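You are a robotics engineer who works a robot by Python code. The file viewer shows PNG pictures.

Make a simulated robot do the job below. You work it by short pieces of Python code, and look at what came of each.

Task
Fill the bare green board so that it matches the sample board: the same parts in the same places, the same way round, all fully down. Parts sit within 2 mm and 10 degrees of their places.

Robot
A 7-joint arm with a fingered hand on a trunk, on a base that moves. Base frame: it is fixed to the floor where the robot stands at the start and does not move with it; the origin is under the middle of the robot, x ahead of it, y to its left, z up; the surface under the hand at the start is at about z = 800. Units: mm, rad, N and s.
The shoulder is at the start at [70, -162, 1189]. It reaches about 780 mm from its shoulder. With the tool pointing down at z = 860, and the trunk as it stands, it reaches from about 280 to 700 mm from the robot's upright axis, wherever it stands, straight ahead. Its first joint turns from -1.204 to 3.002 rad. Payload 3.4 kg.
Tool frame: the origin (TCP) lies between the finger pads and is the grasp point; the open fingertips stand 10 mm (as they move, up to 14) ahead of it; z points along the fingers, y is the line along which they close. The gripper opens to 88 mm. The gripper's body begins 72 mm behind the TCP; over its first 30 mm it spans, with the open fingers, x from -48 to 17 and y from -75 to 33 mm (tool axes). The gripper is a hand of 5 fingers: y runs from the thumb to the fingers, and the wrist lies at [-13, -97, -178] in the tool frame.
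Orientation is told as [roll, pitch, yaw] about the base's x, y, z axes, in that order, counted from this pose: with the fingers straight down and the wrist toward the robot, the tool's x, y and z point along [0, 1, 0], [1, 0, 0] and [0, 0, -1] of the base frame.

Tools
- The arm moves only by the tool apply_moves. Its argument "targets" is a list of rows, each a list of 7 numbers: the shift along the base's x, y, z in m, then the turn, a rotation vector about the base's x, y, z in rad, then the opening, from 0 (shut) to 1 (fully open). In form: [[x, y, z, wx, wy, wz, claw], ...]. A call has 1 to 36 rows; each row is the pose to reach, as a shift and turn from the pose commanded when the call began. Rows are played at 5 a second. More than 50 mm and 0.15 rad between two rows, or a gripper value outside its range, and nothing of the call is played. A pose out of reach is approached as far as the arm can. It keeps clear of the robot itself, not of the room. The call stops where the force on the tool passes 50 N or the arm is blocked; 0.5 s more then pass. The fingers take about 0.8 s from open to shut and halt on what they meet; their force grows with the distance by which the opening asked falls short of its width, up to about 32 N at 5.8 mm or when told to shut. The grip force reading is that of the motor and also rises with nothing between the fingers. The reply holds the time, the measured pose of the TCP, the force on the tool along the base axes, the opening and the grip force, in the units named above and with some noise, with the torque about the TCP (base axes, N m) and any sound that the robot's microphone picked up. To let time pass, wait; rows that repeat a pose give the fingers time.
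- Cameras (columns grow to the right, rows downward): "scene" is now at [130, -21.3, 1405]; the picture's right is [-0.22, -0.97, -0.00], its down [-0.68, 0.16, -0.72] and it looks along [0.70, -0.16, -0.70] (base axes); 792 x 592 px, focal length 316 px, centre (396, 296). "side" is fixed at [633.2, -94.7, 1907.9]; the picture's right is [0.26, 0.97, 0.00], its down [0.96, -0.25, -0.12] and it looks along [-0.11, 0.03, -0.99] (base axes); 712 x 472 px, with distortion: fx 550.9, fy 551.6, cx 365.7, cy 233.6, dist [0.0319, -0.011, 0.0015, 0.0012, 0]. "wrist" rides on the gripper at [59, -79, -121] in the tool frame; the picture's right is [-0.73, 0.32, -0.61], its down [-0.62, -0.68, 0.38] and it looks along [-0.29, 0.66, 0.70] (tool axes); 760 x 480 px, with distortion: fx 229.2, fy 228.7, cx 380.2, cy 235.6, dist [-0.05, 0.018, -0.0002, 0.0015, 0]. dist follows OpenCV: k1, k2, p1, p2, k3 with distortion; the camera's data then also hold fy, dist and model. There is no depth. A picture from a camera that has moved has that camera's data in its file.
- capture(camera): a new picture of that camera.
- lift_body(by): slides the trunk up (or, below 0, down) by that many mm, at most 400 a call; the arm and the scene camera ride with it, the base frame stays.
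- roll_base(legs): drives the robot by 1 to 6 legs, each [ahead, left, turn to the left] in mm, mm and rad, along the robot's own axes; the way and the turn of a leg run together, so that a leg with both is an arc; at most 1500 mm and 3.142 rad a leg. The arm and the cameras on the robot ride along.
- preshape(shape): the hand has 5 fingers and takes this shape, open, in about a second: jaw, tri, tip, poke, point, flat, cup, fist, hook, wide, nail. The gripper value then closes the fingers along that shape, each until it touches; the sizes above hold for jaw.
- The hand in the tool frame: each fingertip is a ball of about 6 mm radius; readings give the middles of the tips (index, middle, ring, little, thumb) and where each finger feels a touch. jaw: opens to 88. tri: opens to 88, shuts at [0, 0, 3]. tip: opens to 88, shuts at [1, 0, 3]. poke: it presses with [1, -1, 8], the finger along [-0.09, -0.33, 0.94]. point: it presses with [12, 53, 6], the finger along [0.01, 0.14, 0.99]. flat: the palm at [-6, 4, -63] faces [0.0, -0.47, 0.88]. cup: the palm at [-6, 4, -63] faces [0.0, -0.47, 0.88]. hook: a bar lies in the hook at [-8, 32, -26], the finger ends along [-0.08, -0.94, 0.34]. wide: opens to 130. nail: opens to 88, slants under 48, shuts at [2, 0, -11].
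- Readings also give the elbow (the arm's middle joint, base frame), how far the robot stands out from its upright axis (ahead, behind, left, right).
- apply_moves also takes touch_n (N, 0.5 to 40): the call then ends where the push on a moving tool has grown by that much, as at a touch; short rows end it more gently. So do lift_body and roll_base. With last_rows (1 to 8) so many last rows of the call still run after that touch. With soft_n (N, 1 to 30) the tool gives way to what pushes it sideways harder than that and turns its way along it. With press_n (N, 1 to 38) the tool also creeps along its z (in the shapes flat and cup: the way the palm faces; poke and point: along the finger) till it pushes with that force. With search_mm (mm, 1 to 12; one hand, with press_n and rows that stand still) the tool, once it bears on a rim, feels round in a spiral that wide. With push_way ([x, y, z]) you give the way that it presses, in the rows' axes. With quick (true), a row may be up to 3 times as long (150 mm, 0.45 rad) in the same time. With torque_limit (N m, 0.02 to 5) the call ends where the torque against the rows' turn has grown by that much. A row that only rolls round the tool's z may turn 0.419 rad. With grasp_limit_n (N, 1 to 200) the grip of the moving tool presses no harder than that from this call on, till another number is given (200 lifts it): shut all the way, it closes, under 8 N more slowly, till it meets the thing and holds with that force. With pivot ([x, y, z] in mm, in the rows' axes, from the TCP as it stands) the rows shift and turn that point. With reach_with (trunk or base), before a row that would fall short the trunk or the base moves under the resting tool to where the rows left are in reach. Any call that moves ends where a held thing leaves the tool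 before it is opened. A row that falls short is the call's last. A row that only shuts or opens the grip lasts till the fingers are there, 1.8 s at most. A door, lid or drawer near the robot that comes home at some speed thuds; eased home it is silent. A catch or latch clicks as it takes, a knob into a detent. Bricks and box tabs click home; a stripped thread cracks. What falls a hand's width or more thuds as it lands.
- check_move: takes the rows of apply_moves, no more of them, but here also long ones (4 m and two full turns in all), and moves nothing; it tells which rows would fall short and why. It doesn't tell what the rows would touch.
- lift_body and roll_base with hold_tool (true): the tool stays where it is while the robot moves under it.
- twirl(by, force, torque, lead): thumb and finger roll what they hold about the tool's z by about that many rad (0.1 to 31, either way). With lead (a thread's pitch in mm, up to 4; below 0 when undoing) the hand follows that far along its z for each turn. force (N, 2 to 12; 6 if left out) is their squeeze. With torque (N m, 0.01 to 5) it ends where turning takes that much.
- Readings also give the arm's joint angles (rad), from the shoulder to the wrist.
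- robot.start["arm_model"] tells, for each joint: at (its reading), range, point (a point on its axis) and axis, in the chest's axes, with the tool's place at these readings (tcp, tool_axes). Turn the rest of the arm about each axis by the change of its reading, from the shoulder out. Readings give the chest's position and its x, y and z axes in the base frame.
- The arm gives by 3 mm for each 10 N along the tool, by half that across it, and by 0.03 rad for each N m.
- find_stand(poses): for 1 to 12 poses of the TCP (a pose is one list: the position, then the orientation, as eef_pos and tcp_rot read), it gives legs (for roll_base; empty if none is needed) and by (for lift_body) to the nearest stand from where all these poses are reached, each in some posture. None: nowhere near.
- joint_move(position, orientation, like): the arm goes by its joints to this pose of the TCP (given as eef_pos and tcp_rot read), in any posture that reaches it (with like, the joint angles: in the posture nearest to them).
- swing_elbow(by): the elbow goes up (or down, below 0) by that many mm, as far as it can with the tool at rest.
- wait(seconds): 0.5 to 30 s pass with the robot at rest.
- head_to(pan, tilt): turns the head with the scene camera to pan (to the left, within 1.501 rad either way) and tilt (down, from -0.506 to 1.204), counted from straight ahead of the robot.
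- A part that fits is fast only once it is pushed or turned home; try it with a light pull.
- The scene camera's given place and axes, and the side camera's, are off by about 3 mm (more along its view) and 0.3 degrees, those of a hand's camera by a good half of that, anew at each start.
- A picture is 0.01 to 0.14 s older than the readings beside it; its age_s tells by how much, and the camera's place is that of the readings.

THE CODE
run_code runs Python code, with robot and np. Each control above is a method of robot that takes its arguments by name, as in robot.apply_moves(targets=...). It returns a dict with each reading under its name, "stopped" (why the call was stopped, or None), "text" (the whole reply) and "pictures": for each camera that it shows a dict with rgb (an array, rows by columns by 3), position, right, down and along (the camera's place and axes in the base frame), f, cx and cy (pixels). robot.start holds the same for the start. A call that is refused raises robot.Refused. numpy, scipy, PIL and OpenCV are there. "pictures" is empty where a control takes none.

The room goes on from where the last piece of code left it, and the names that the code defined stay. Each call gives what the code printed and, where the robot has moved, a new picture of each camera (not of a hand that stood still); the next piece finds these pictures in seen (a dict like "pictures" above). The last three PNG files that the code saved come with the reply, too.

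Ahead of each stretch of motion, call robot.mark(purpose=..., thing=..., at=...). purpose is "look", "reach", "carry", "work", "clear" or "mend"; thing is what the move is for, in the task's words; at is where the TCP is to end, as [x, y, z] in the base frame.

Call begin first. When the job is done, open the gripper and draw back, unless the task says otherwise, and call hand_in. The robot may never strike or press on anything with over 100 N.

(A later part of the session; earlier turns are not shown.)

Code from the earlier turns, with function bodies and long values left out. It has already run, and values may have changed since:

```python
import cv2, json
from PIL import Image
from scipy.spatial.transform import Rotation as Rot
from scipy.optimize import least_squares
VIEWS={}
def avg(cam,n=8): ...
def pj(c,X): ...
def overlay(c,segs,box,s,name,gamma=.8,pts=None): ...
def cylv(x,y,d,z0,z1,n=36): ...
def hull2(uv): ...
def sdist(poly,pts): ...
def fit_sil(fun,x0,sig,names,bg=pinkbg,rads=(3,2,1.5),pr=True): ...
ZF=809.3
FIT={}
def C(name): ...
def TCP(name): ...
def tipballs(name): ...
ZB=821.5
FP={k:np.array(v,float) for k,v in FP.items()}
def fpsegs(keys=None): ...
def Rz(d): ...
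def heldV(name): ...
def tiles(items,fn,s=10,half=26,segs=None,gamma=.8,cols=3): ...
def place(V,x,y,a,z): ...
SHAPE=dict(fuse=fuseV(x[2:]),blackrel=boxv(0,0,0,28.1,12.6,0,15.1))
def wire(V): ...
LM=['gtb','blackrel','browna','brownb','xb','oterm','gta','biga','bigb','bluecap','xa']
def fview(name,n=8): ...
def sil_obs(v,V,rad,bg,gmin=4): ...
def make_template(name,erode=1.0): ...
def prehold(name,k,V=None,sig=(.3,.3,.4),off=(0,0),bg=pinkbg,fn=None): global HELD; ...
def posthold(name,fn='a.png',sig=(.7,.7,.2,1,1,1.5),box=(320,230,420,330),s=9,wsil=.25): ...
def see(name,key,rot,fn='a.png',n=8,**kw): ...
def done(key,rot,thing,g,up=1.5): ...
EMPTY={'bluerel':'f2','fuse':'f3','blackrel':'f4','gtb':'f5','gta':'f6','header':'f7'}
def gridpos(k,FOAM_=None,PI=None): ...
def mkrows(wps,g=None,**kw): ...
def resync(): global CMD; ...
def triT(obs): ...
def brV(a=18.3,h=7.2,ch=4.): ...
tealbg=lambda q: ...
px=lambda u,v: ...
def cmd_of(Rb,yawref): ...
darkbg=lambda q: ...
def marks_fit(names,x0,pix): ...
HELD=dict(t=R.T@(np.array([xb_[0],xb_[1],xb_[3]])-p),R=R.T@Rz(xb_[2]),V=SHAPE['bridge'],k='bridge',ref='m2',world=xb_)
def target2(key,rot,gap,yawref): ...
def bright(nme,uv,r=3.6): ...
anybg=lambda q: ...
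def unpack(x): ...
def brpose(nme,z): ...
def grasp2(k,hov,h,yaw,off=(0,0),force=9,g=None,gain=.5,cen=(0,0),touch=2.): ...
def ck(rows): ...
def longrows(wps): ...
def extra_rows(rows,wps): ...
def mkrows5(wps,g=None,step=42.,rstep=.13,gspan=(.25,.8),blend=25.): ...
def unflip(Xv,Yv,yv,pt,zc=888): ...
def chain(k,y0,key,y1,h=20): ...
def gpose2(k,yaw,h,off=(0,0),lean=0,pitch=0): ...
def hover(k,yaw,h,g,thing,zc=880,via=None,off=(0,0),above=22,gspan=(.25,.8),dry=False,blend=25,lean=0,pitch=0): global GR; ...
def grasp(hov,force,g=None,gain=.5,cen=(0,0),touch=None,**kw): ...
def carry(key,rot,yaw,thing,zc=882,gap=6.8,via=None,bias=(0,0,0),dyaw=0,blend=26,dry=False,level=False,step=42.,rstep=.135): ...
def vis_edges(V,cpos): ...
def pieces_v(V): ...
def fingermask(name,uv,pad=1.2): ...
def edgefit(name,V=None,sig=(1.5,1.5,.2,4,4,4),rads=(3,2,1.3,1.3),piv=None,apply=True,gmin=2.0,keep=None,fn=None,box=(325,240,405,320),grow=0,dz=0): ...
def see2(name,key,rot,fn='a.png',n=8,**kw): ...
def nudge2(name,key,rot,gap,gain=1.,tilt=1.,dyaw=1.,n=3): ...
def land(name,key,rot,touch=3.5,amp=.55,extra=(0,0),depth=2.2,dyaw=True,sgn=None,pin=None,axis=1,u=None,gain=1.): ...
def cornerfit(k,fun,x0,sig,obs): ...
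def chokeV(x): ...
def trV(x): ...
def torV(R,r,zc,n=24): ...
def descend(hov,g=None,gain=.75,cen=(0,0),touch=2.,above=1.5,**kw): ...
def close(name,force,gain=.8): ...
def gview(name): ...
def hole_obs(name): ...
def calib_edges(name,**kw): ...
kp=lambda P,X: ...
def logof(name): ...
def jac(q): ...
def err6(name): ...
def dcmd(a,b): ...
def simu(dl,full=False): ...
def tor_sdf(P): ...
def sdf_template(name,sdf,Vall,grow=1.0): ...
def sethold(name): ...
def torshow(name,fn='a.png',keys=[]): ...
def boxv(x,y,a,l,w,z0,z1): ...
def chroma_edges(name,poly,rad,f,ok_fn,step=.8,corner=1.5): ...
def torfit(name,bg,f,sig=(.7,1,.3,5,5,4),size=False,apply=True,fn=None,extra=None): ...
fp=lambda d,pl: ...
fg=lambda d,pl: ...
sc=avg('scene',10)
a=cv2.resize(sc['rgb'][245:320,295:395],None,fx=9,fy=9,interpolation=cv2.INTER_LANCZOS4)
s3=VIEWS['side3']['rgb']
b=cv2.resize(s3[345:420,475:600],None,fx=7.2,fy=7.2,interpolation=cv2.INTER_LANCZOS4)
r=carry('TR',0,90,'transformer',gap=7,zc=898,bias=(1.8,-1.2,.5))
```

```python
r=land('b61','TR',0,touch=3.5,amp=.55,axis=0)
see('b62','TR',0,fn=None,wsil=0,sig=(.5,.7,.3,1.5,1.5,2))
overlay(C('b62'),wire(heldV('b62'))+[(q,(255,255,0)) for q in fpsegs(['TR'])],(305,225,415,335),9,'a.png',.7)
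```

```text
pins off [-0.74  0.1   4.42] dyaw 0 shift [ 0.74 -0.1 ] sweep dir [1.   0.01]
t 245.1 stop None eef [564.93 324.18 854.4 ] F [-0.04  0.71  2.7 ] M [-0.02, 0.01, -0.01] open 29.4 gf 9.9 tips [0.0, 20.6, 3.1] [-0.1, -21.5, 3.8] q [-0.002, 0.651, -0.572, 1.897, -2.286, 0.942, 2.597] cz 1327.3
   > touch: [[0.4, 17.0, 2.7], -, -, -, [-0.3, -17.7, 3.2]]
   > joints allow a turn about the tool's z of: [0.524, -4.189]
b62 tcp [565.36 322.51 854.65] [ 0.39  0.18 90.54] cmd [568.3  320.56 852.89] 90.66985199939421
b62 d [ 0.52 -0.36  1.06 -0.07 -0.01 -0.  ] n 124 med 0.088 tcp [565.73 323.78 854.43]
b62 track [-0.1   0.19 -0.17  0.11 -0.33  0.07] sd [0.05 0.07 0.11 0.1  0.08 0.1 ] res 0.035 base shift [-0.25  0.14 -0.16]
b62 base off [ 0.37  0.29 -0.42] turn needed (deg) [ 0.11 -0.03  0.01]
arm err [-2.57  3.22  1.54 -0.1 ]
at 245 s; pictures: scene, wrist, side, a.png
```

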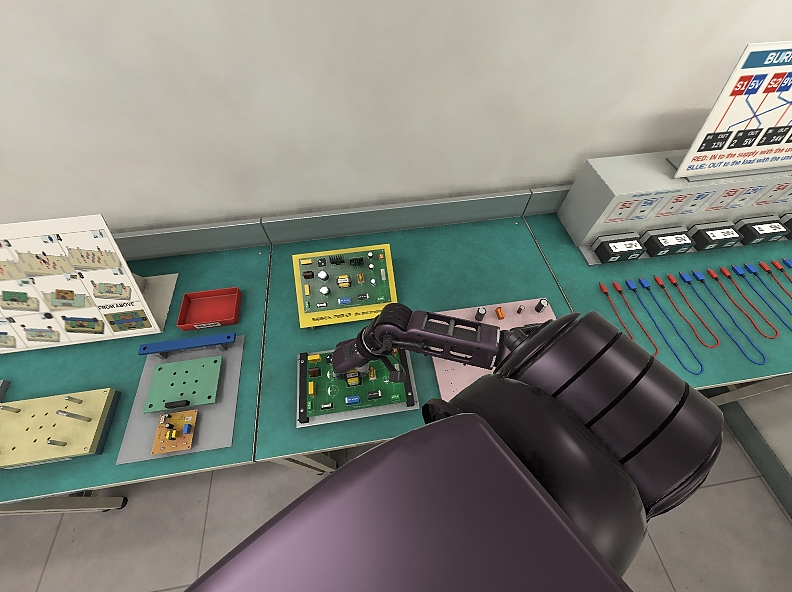

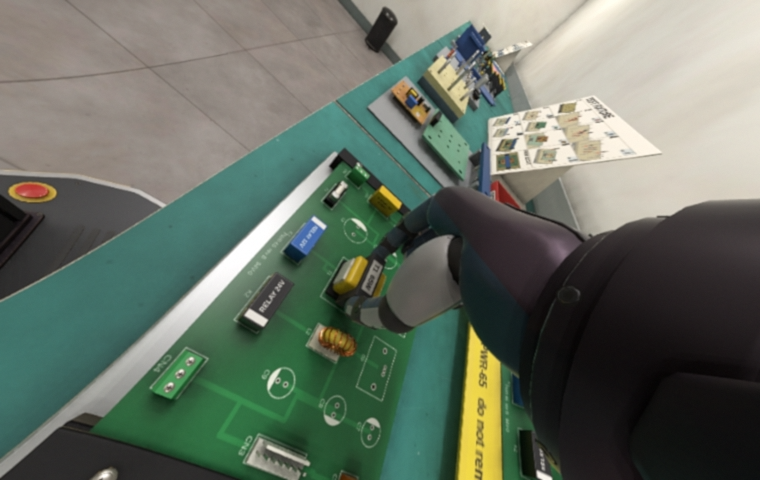

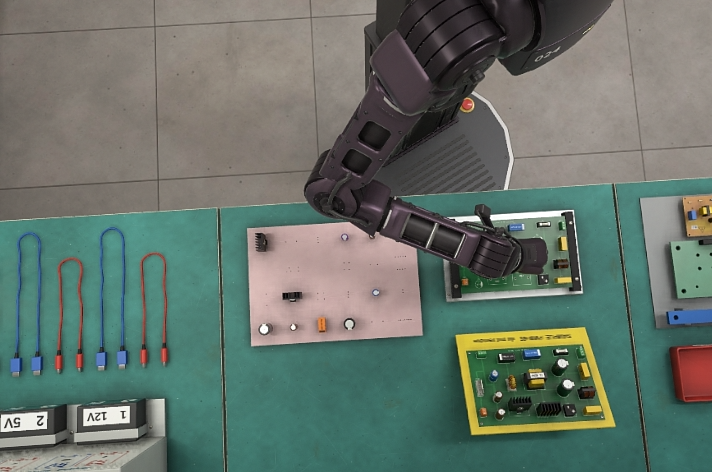

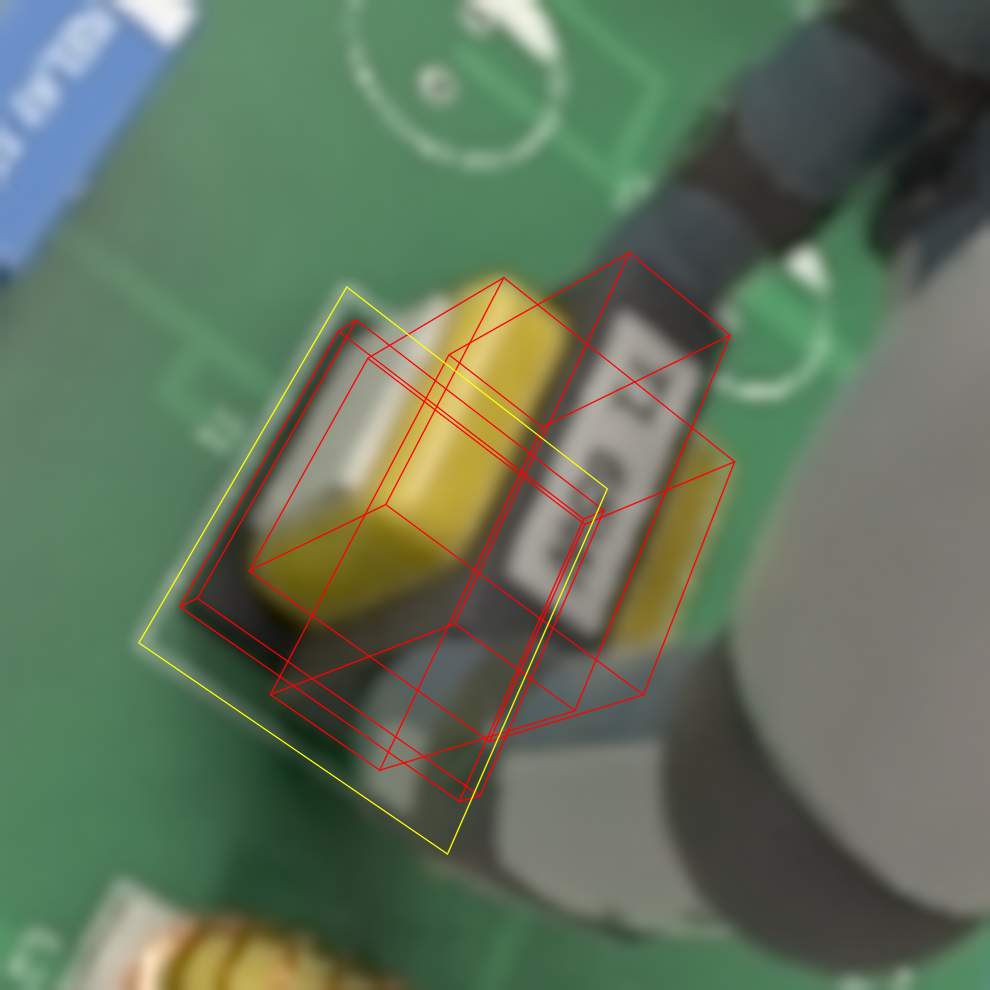

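```python
done('TR',0,'transformer',.44,up=2);EMPTY['trafo']='f14'
for k,key,y0,y1 in[('browna','CA',90,90),('browna','CA',0,0),('browna','CA',180,180),('brownb','CB',0,90),('brownb','CB',180,270),('brownb','CB',90,180),('bluecap','CC',90,180),('bluecap','CC',0,90)]:
    print(k,key,y0,y1,chain(k,y0,key,y1,22))
tiles([('f12',np.r_[gridpos('browna'),ZF+12]),('g12',np.r_[gridpos('browna'),ZF+12]),('g13',np.r_[gridpos('browna'),ZF+12]),('f12',np.r_[gridpos('bluecap'),ZF+12]),('g13',np.r_[gridpos('bluecap'),ZF+12]),('b60',np.r_[FP['CA'][:2],ZB])],'a.png',s=9)
```

```text
t 245.8 stop None eef [566.22 323.32 853.9 ] F [ 0.37 -0.33 -0.1 ] M [0.0, -0.01, 0.0] open 36.0 gf 0.0 tips [0.4, 25.2, 4.5] [-0.3, -25.2, 3.6] q [0.0, 0.651, -0.572, 1.895, -2.285, 0.944, 2.597] cz 1327.2
   > joints allow a turn about the tool's z of: [0.524, -4.189]
browna CA 90 90 OK
browna CA 0 0 (pick rows<=11) would fall short: row 8, 9, 10, 11, 12, 13, 14, 15, 16, 17, 18, 19, 20, 21, 22, 23, 24 (row 8: the arm would meet the robot's body; short by 17.0 mm a
browna CA 180 180 OK
brownb CB 0 90 OK
brownb CB 180 270 (pick rows<=11) would fall short: row 10 (row 10: joint 3, 6 at its end (1 is at the shoulder); short by 10.0 mm and 0.0 rad; another posture of the arm reaches the l
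brownb CB 90 180 (pick rows<=11) would fall short: row 10 (row 10: joint 6 at its end (1 is at the shoulder); short by 11.0 mm and 0.0 rad; another posture of the arm reaches the last
bluecap CC 90 180 OK
bluecap CC 0 90 OK
at 246 s; pictures: scene, wrist, side, a.png
```

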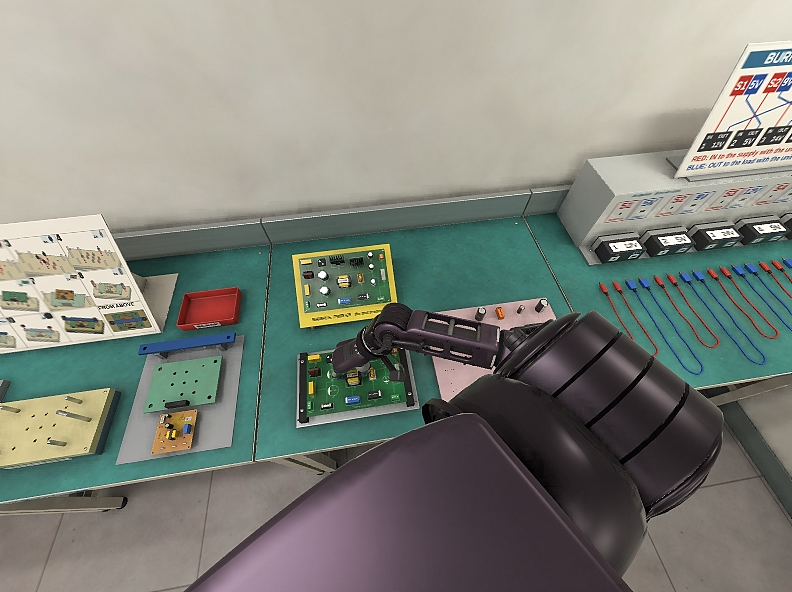

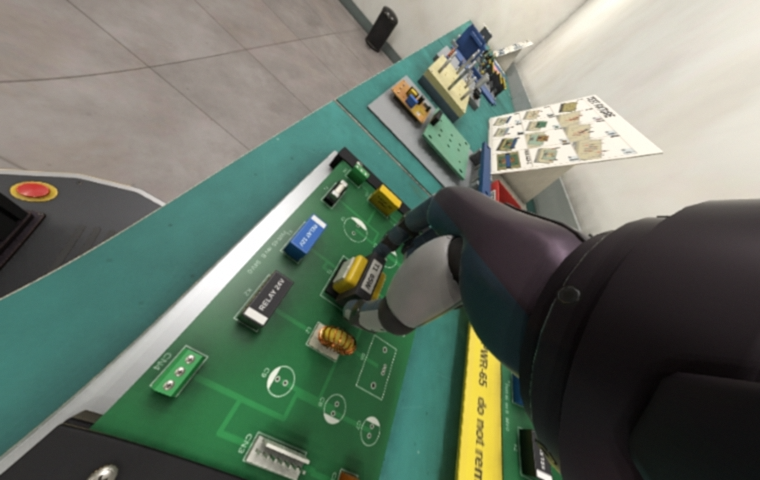

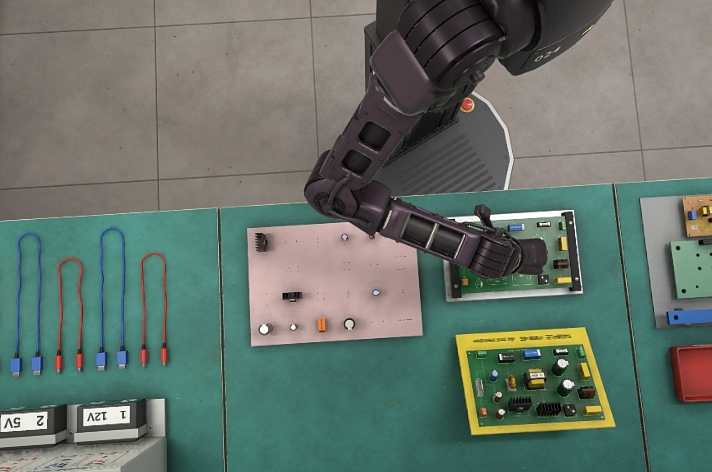

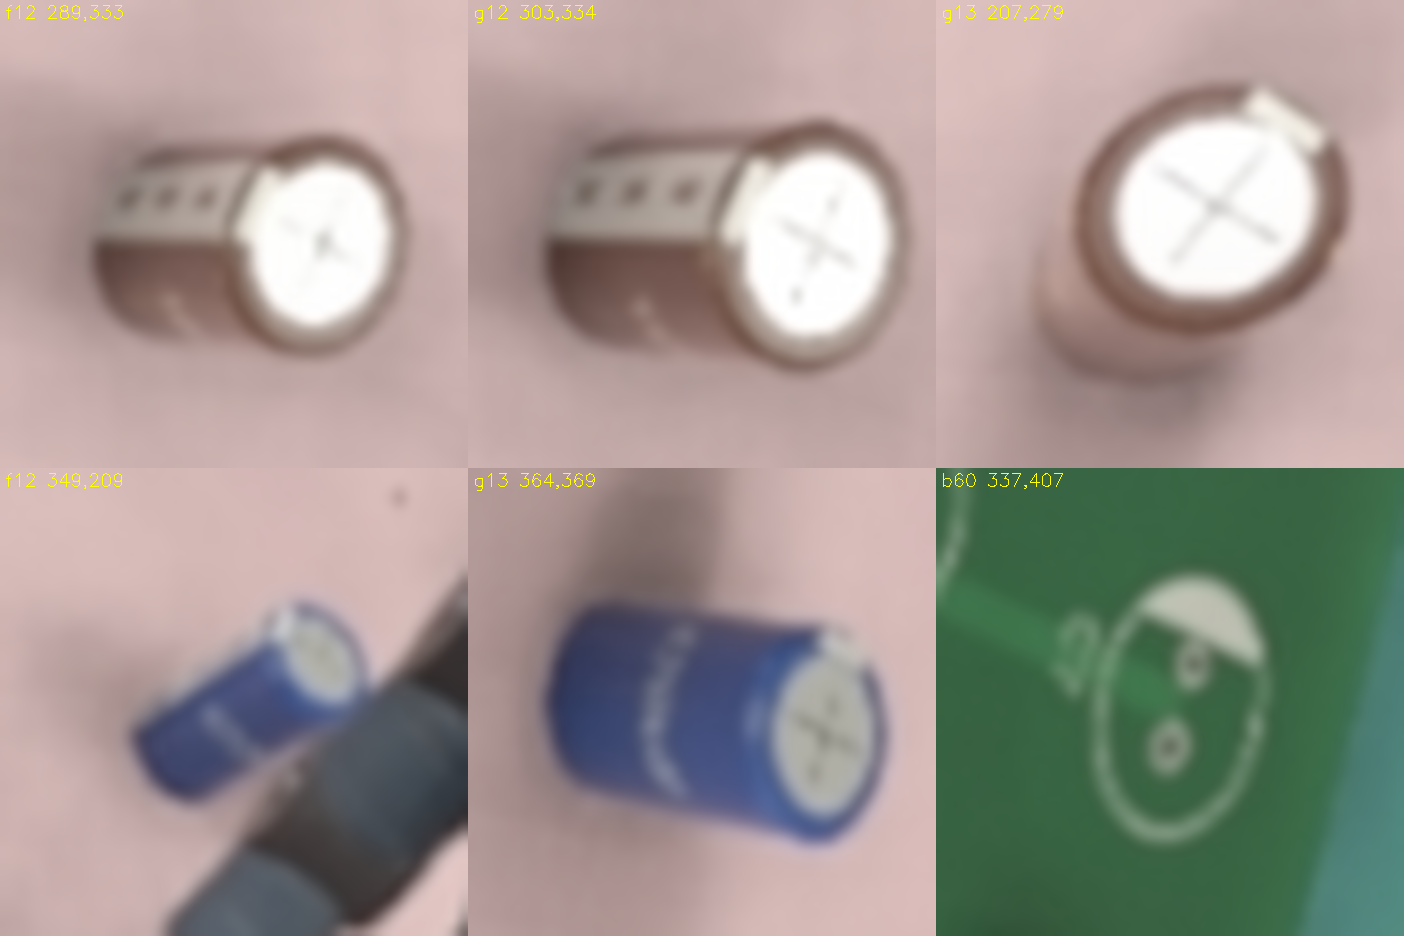

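```python
def capv(x,y,d,h,z=0,ch=.5):
    return np.r_[cylv(x,y,d,z,z+h-ch),cylv(x,y,d-2*ch,z+h,z+h)[:36]]
for k in['browna','bluecap']:
    g=gridpos(k);vs=['f12','g12','h12','f13','g13','h13']
    x=fit_sil(lambda x:cylv(x[0],x[1],x[2],ZF,ZF+x[3]),[*g,12.4,24],[.3,.3,1,3],vs,rads=(3,2,1.5,1.5));print(k,x[:2]-g,x[2:])
    if k=='browna':xa=x
    else:xb=x
def rimfit(k,vs,z0,r0=4.7):
    "bright lid: centre, radius, height"
    g=gridpos(k);x=np.array([*g,r0*2,z0])
    for rad in(3,2,1.5):
        obs=[(C(v),sil_obs(v,cylv(x[0],x[1],x[2],ZF+x[3],ZF+x[3]+.01),rad,None,gmin=12)) for v in vs]
        f=lambda x:np.concatenate([sdist(hull2(pj(c,cylv(x[0],x[1],x[2],ZF+x[3],ZF+x[3]+.01))),p)/.3 for c,p in obs if len(p)>3]+[(x[:2]-g)/.3])
        x=least_squares(f,x,loss='soft_l1').x
    print(k,'lid',x[:2]-g,x[2:],[len(p) for c,p in obs],np.median(np.abs(f(x)))*.3);return x
la=rimfit('browna',vs,24);lb=rimfit('bluecap',vs,25)
it=[(v,np.r_[gridpos(k),ZF+12]) for k in['browna','bluecap'] for v in['f12','g12','g13']]
tiles(it,'a.png',s=9,segs=[wire(cylv(x[0],x[1],x[2],ZF,ZF+x[3]))+[(wire(cylv(l[0],l[1],l[2],ZF+l[3],ZF+l[3]))[0],(0,255,0))] for x,l in((xa,la),(xb,lb)) for v in range(3)])
```

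```text
f12:87/0.34 g12:101/0.35 h12:102/0.48 f13:60/0.39 g13:75/0.42 h13:85/0.39
browna [-0.37 -0.57] [11.61 22.25]
    f12:50/0.24 g12:23/0.27 h12:26/0.27 f13:122/0.15 g13:122/0.14 h13:127/0.11
bluecap [0.26 0.01] [12.71 24.19]
browna lid [ 0.17 -0.03] [ 9.17 24.99] [56, 64, 65, 73, 81, 81] 0.10820585803610572
bluecap lid [1.27 0.23] [10.62 24.36] [27, 7, 4, 57, 63, 61] 0.18186920093687028
at 246 s; pictures: a.png
```

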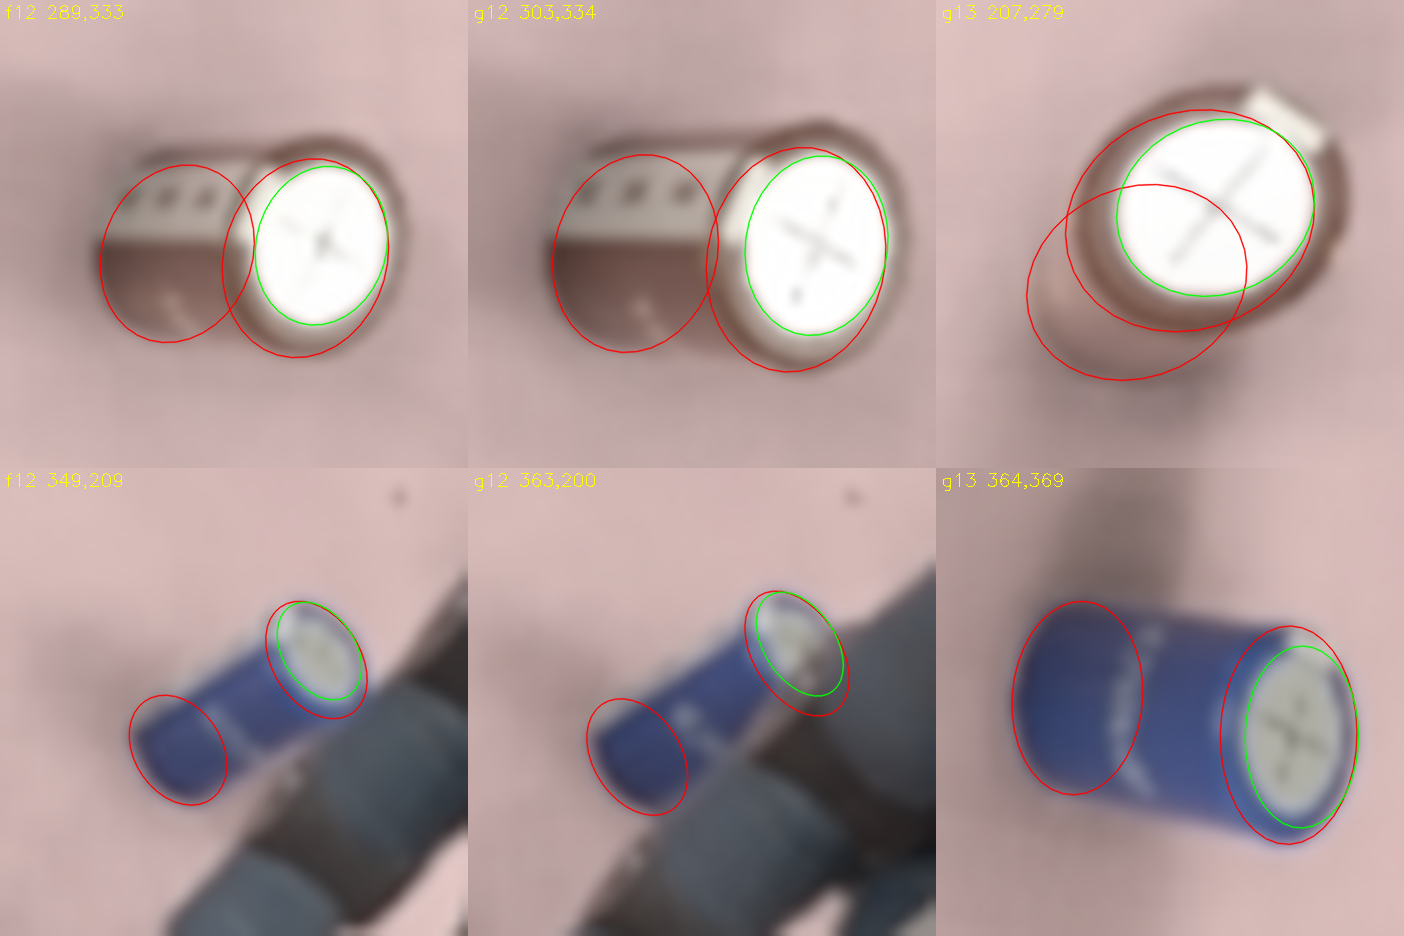

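```python
for k in['browna','brownb','bluecap']:
    SHAPE[k]=cylv(0,0,12.5,0,24.6);FIT[k]=(np.r_[gridpos(k),12.5,24.6],cylv(*gridpos(k),12.5,ZF,ZF+24.6))
LM=[k for k in LM if k not in('browna','brownb')]
r=hover('browna',90,22,.24,'brown capacitor',zc=893,gspan=(.3,.85))
if r:
    fview('f14');prehold('f14','browna',sig=(.03,.03,.01),fn='a.png')
```

```text
10 every row is in reach
t 248.7 stop None eef [514.77  50.55 856.4 ] F [-0.8   0.96 -0.4 ] M [0.0, 0.01, 0.02] open 23.6 gf 0.1 tips [0.4, 17.3, 1.9] [0.1, -18.0, 2.2] q [-1.021, 1.007, 0.164, 1.869, -1.363, 0.609, 1.583] cz 1327.1
   > joints allow a turn about the tool's z of: [1.396, -3.316]
f14 tcp [515.1   51.32 855.93] [ 0.22 -0.04 90.17] cmd [515.79  47.33 854.53] 90.18792474200018
f14 d [-0.23  0.58 -0.92 -0.13 -0.04 -0.08] tcp [514.88  50.54 856.32] edges 65 board 23 holes 12 0.09 sil 2 sd z 0.21
    f14:77/0.13
off grid [ 0.28 -0.02  0.  ]
at 249 s; pictures: scene, wrist, side, a.png
```

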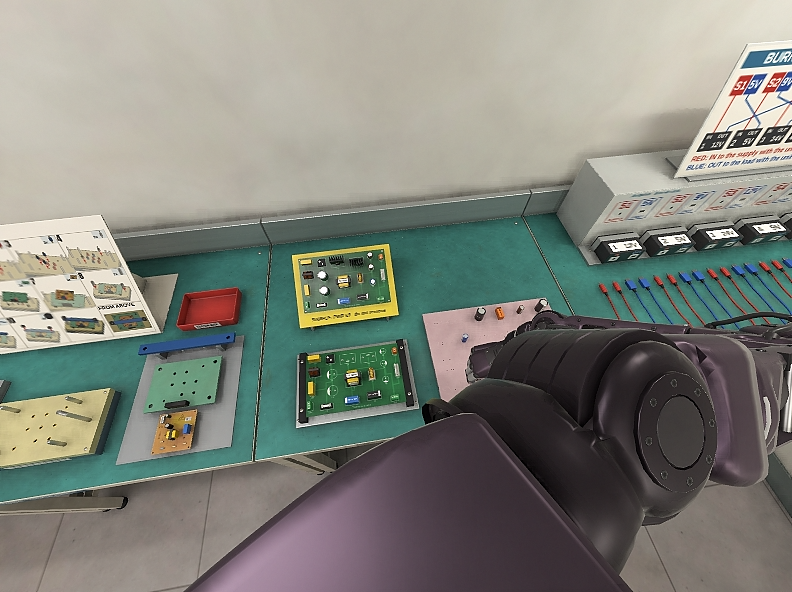

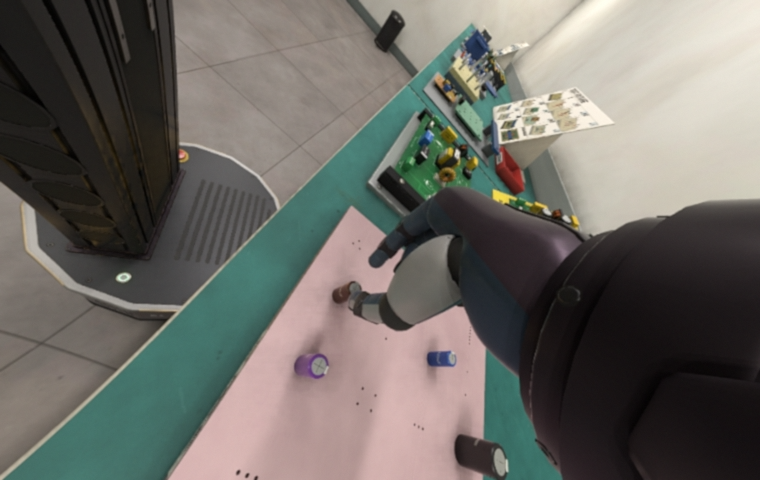

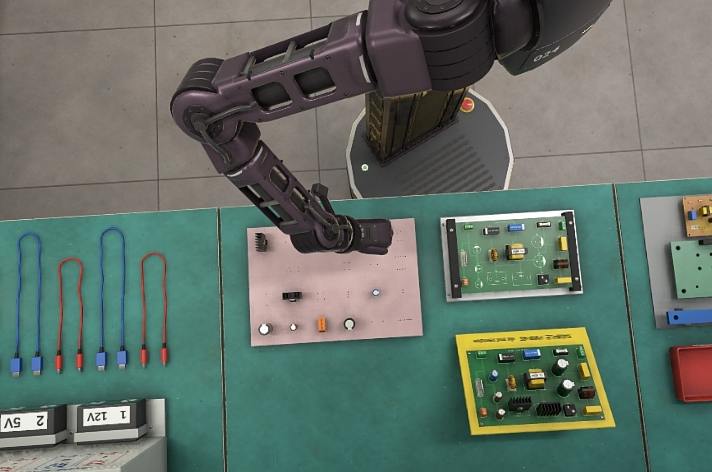

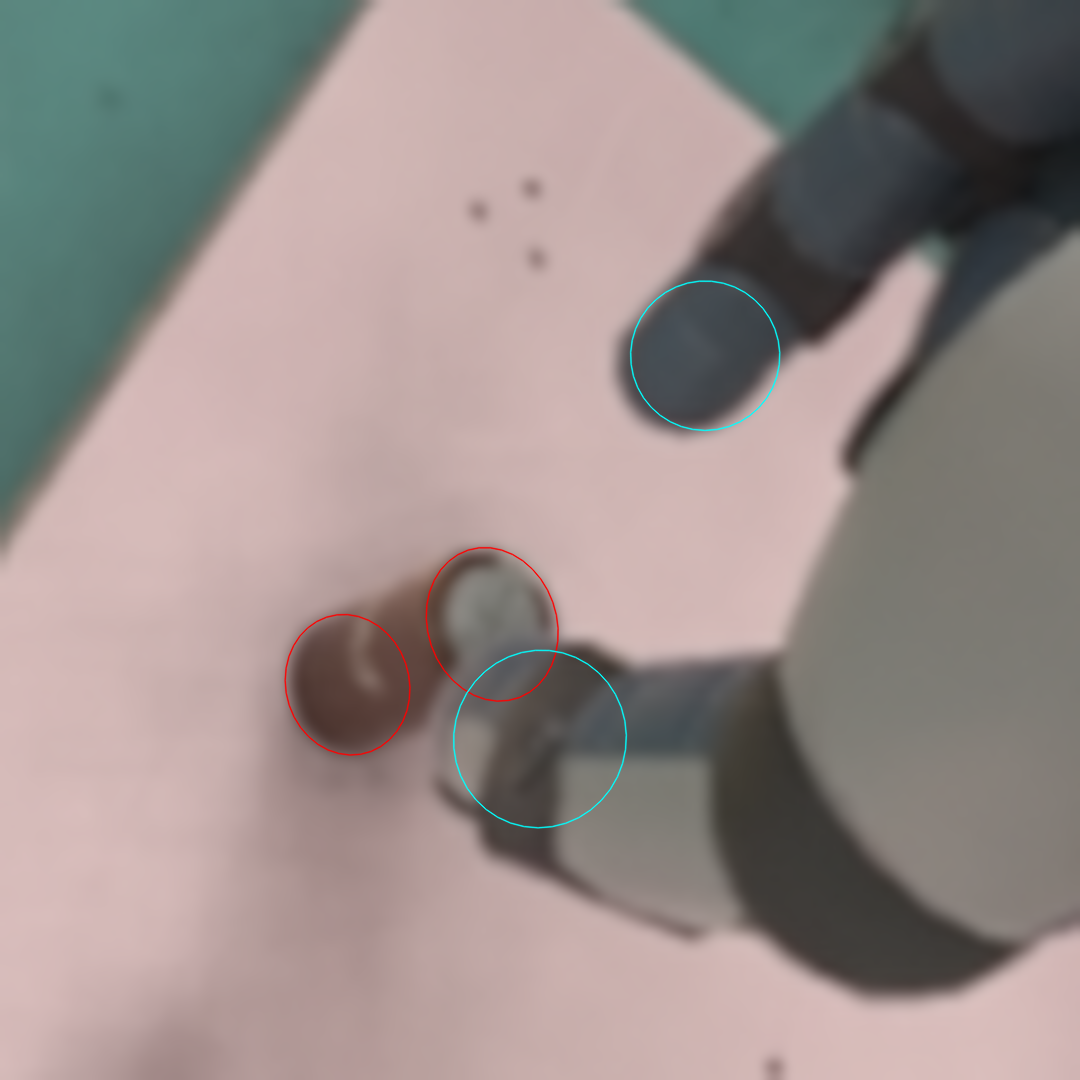

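```python
HELD['world'][:2]=gridpos('browna')+[.15,0]
r=descend('f14',gain=.85)
if r:
    gview('g14');x=HELD['world'];print(GR['T'],TCP('g14')[0])
    print(fit_sil(lambda x:place(SHAPE['browna'],x[0],x[1],0,ZF),x[:2],(.5,.5),['g14'],rads=(2,1.5))-x[:2])
    overlay(C('g14'),wire(place(SHAPE['browna'],*x,ZF))+tipballs('g14'),(325,240,405,320),11,'a.png',.7)
```

```text
hover err [-0.91  3.2   1.8  -0.02] aim [516.72  44.61 833.31  90.19]
t 250.2 stop None eef [513.48  46.82 835.3 ] F [-0.12 -0.43  0.  ] M [0.02, -0.02, 0.01] open 23.6 gf 0.0 tips [0.4, 17.3, 1.9] [0.1, -18.0, 2.2] q [-0.935, 0.967, 0.093, 1.784, -1.351, 0.63, 1.515] cz 1327.1
   > joints allow a turn about the tool's z of: [0.524, -3.316]
g14 tcp [513.61  47.46 833.92] [ 0.25  0.02 90.02] cmd [516.72  44.61 833.31] 90.18792474200018
g14 d [ 1.06  0.44 -1.06 -0.09 -0.06  0.06] tcp [514.35  47.07 835.3 ] edges 43 board 42 holes 12 0.11 sil 2 sd z 0.2
[515.94  47.33 832.53  90.19] [514.35  47.07 835.3 ]
    g14:86/0.24
[ 0.24 -0.04]
at 250 s; pictures: scene, wrist, side, a.png
```

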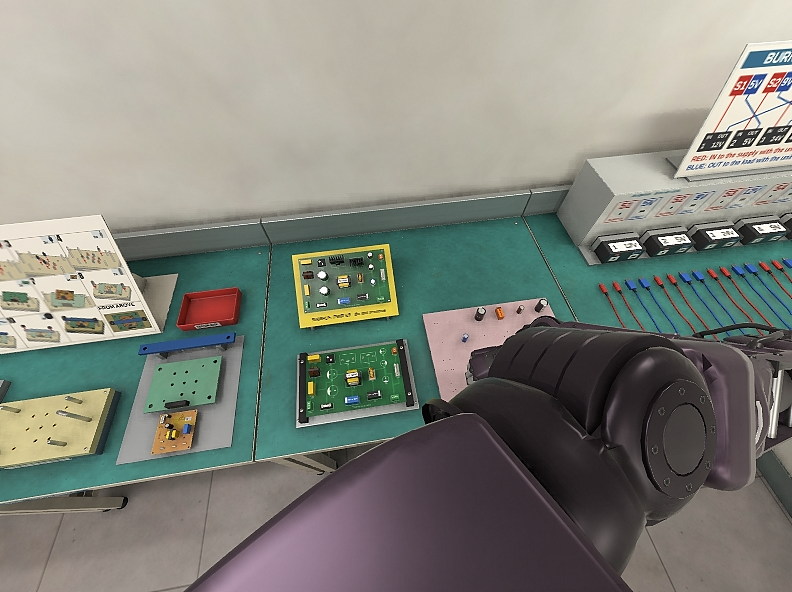

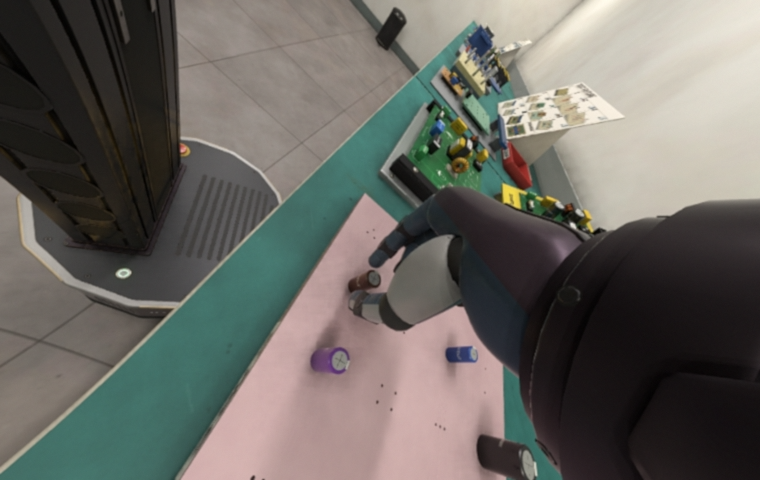

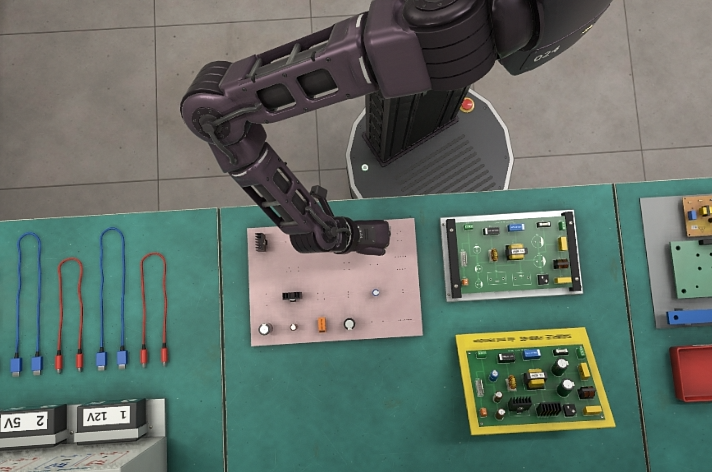

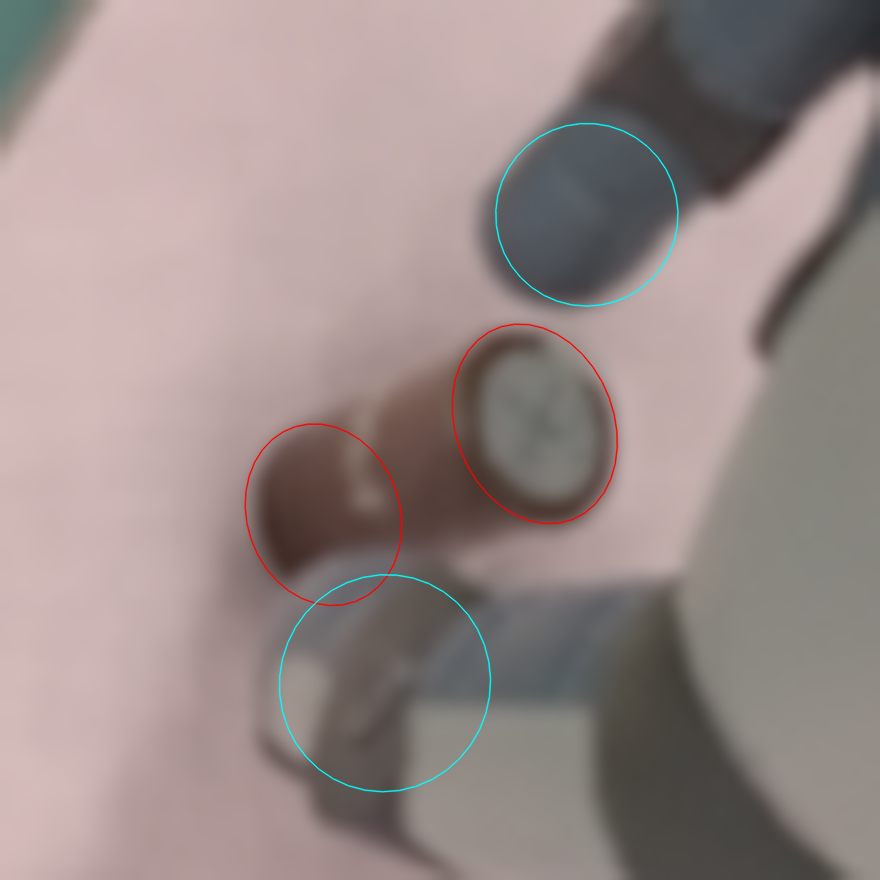

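```python
sethold('g14');make_template('g14');GR['T'][2]=ZF+23.7;GR['T'][0]+=.15
r=close('g14',6.5,gain=1.)
fview('h14');posthold('h14',box=(325,240,405,320),s=11)
```

```text
last bit [ 1.75  0.27 -1.07]
t 251.4 stop None eef [514.66  47.57 833.9 ] F [-0.65  0.18  0.  ] M [0.01, 0.0, -0.02] open 10.0 gf 6.1 tips [0.8, 9.6, 3.1] [-0.8, -11.9, 2.1] q [-0.922, 0.965, 0.086, 1.772, -1.349, 0.635, 1.51] cz 1327.1
   > touch: [[-0.7, 5.7, 3.1], -, -, -, [0.7, -7.1, 2.1]]
   > joints allow a turn about the tool's z of: [0.524, -3.316]
h14 tcp [515.95  46.92 832.96] [ 0.23  0.07 90.13] cmd [518.47  44.88 832.24] 90.18792474200018
h14 d [-0.1   0.23 -0.26 -0.06 -0.08 -0.04] tcp [516.    46.76 833.15] edges 45 board 38 holes 12 0.08 sil 2 sd z 0.2
h14 track [-0.27 -1.07  0.09 -1.57  0.54  2.62] sd [0.09 0.14 0.19 0.41 0.28 0.85] res 0.056 base shift [-0.16 -0.56  0.05]
in tool [ 0.1   0.59 22.67]
at 251 s; pictures: scene, wrist, side, a.png
```

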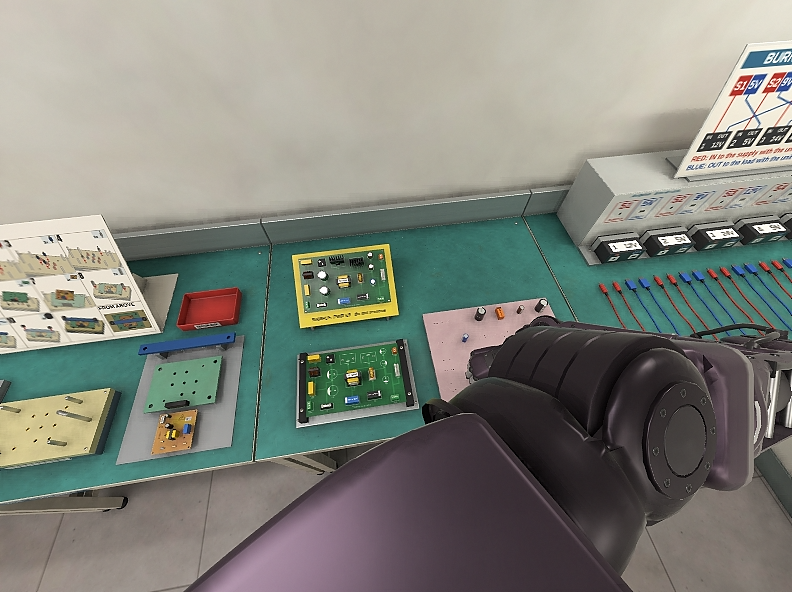

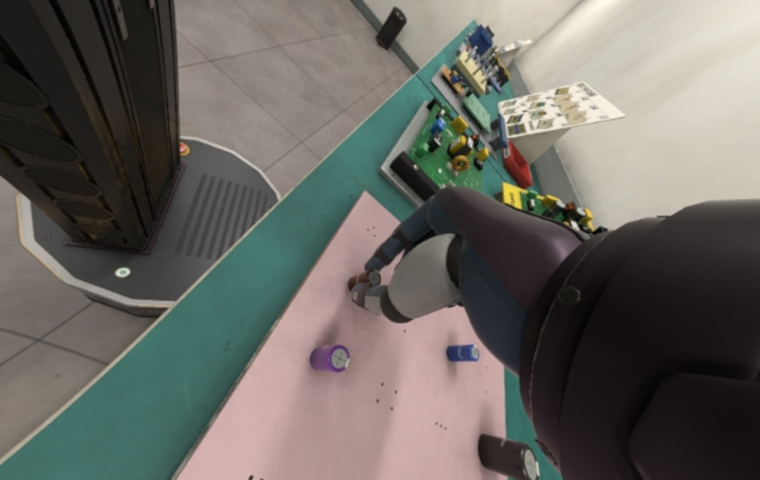

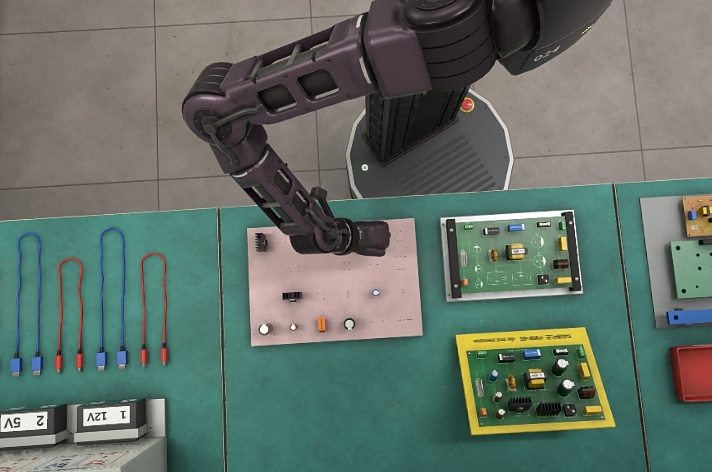

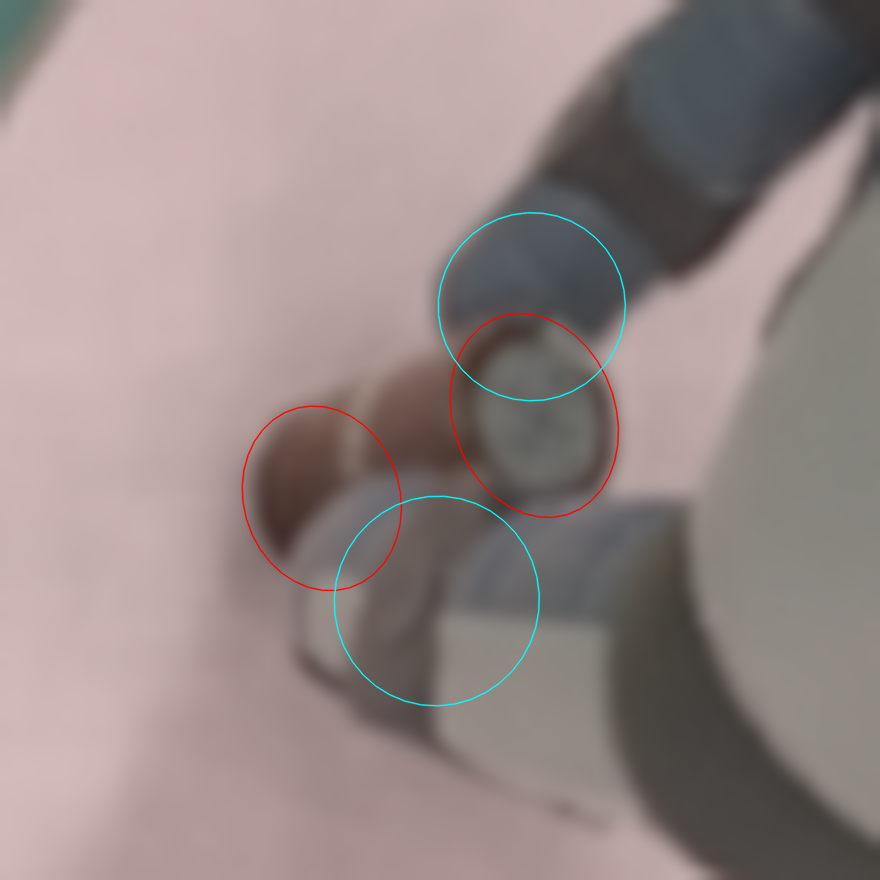

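```python
def level(frac=1.):
    "assume the lean it took while still in the foam springs back"
    Rl=TCP(HELD['ref'])[1].T@Rz(HELD['world'][2]);w=Rot.from_matrix(Rl@HELD['R'].T).as_rotvec()*frac;D=Rot.from_rotvec(w).as_matrix();piv=np.array([0,0,4.2])
    HELD['t']=D@(HELD['t']-piv)+piv;HELD['R']=D@HELD['R'];HELD['t0']=HELD['t'].copy();HELD['R0']=HELD['R'].copy();print(HELD['t'])
def show(name,key,fn='a.png',box=(325,240,405,320),s=11):
    overlay(C(name),wire(heldV(name))+[(q,(255,255,0)) for q in fpsegs([key])],box,s,fn,.7)
level(.7)
r=carry('CA',0,90,'brown capacitor',gap=7,zc=880,bias=(1.8,-2.5,0))
if r:
    see('b63','CA',0,fn=None,wsil=.35,sig=(.7,1,.25,2.5,2.5,3));show('b63','CA')
```

```text
[-0.01  0.24 22.68]
12 every row is in reach lean [-0.44  0.06 -0.  ]
t 254.1 stop None eef [622.4  251.43 854.9 ] F [ 0.14 -0.69  0.2 ] M [0.01, 0.01, 0.01] open 8.3 gf 3.1 tips [1.1, 10.1, 4.2] [-0.8, -11.9, 2.1] q [-0.031, 0.803, -0.435, 1.766, -1.958, 0.899, 2.302] cz 1328.4
   > touch: [[0.4, 5.7, 4.2], -, -, -, [-1.1, -7.1, 3.1]]
   > joints allow a turn about the tool's z of: [0.873, -4.538]
b63 tcp [622.69 250.58 853.92] [ 0.3   0.35 90.71] cmd [625.08 247.73 853.91] 90.85342815403789
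b63 d [ 0.65  0.91 -0.13 -0.25 -0.03 -0.25] n 149 med 0.079 tcp [623.27 250.63 854.2 ]
b63 track [-0.24 -0.05 -0.01  0.66 -0.74  4.21] sd [0.12 0.18 0.24 0.59 0.47 1.19] res 0.075 base shift [-0.49 -0.27 -0.01]
b63 base off [0.29 0.28 7.3 ] turn needed (deg) [0.32 0.3  4.39]
arm err [-1.82  2.9   0.29 -0.18]
at 254 s; pictures: scene, wrist, side, a.png
```

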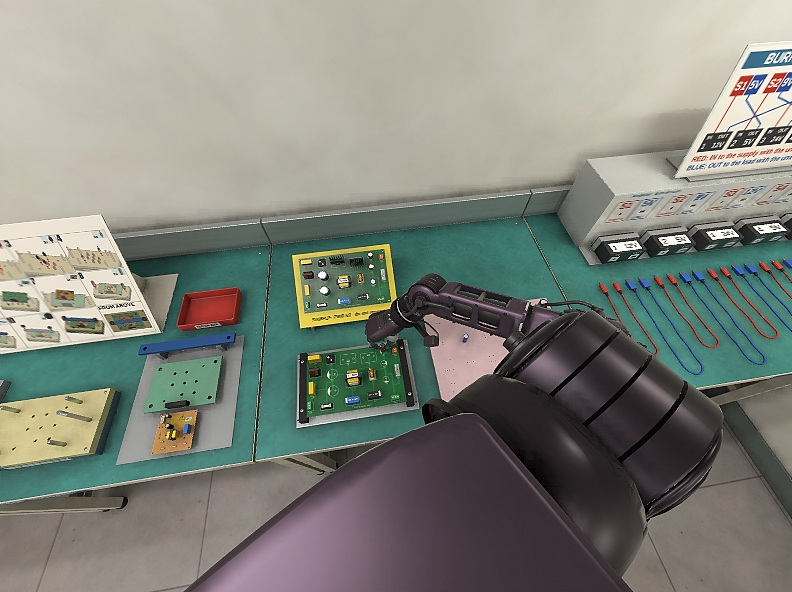

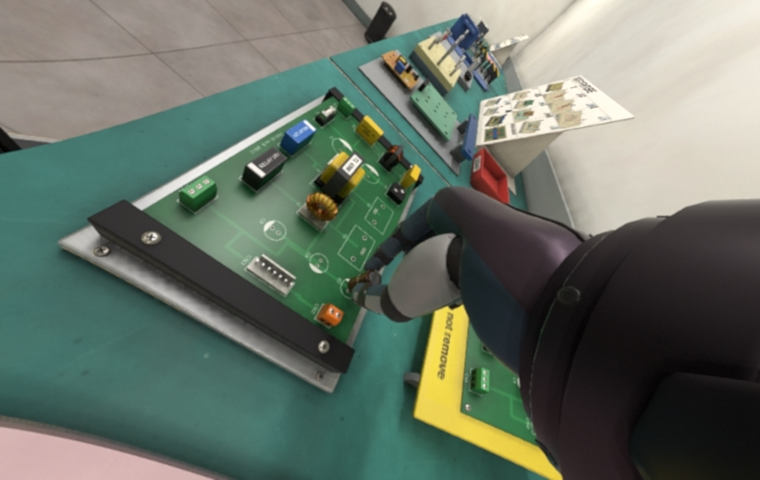

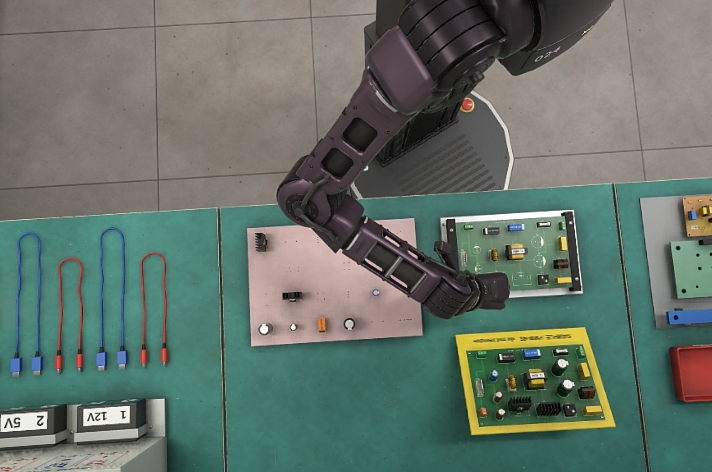

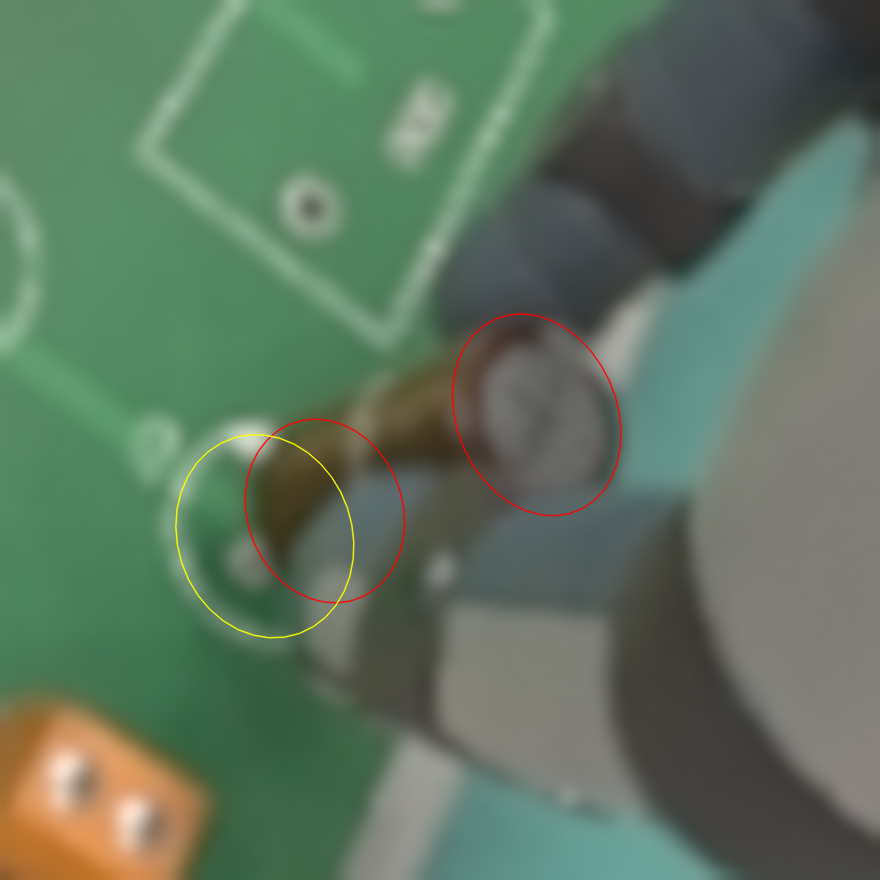

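```python
def cmpviews(names,box=(340,262,390,302),s=14,segs=None,fn='a.png'):
    x0,y0,x1,y1=box;ims=[]
    for j,n in enumerate(names):
        c=dict(C(n));sub=c['rgb'][y0:y1,x0:x1];L=np.log(np.clip(c['rgb'],3,None))
        lum=L.mean(2);lo,hi=np.percentile(lum[y0:y1,x0:x1],[.5,85]);c1=dict(c);c1['rgb']=np.clip((L-lo+.1)/(hi-lo+.1),0,1)*255
        rg=L[...,0]-L[...,1];lo,hi=np.percentile(rg[y0:y1,x0:x1],[5,99]);c2=dict(c);c2['rgb']=np.dstack([np.clip((rg-lo)/(hi-lo),0,1)*255]*3)
        sg=segs[j] if segs else []
        ims.append(np.hstack([overlay(c1,[],box,s,None,1),overlay(c2,sg,box,s,None,1)]))
    Image.fromarray(np.vstack(ims)).save(fn)
x=HELD['world']
cmpviews(['g14','h14','b63'],segs=[wire(place(SHAPE['browna'],*x,ZF))]*2+[wire(heldV('b63'))])
```

```text
at 254 s; pictures: a.png
```

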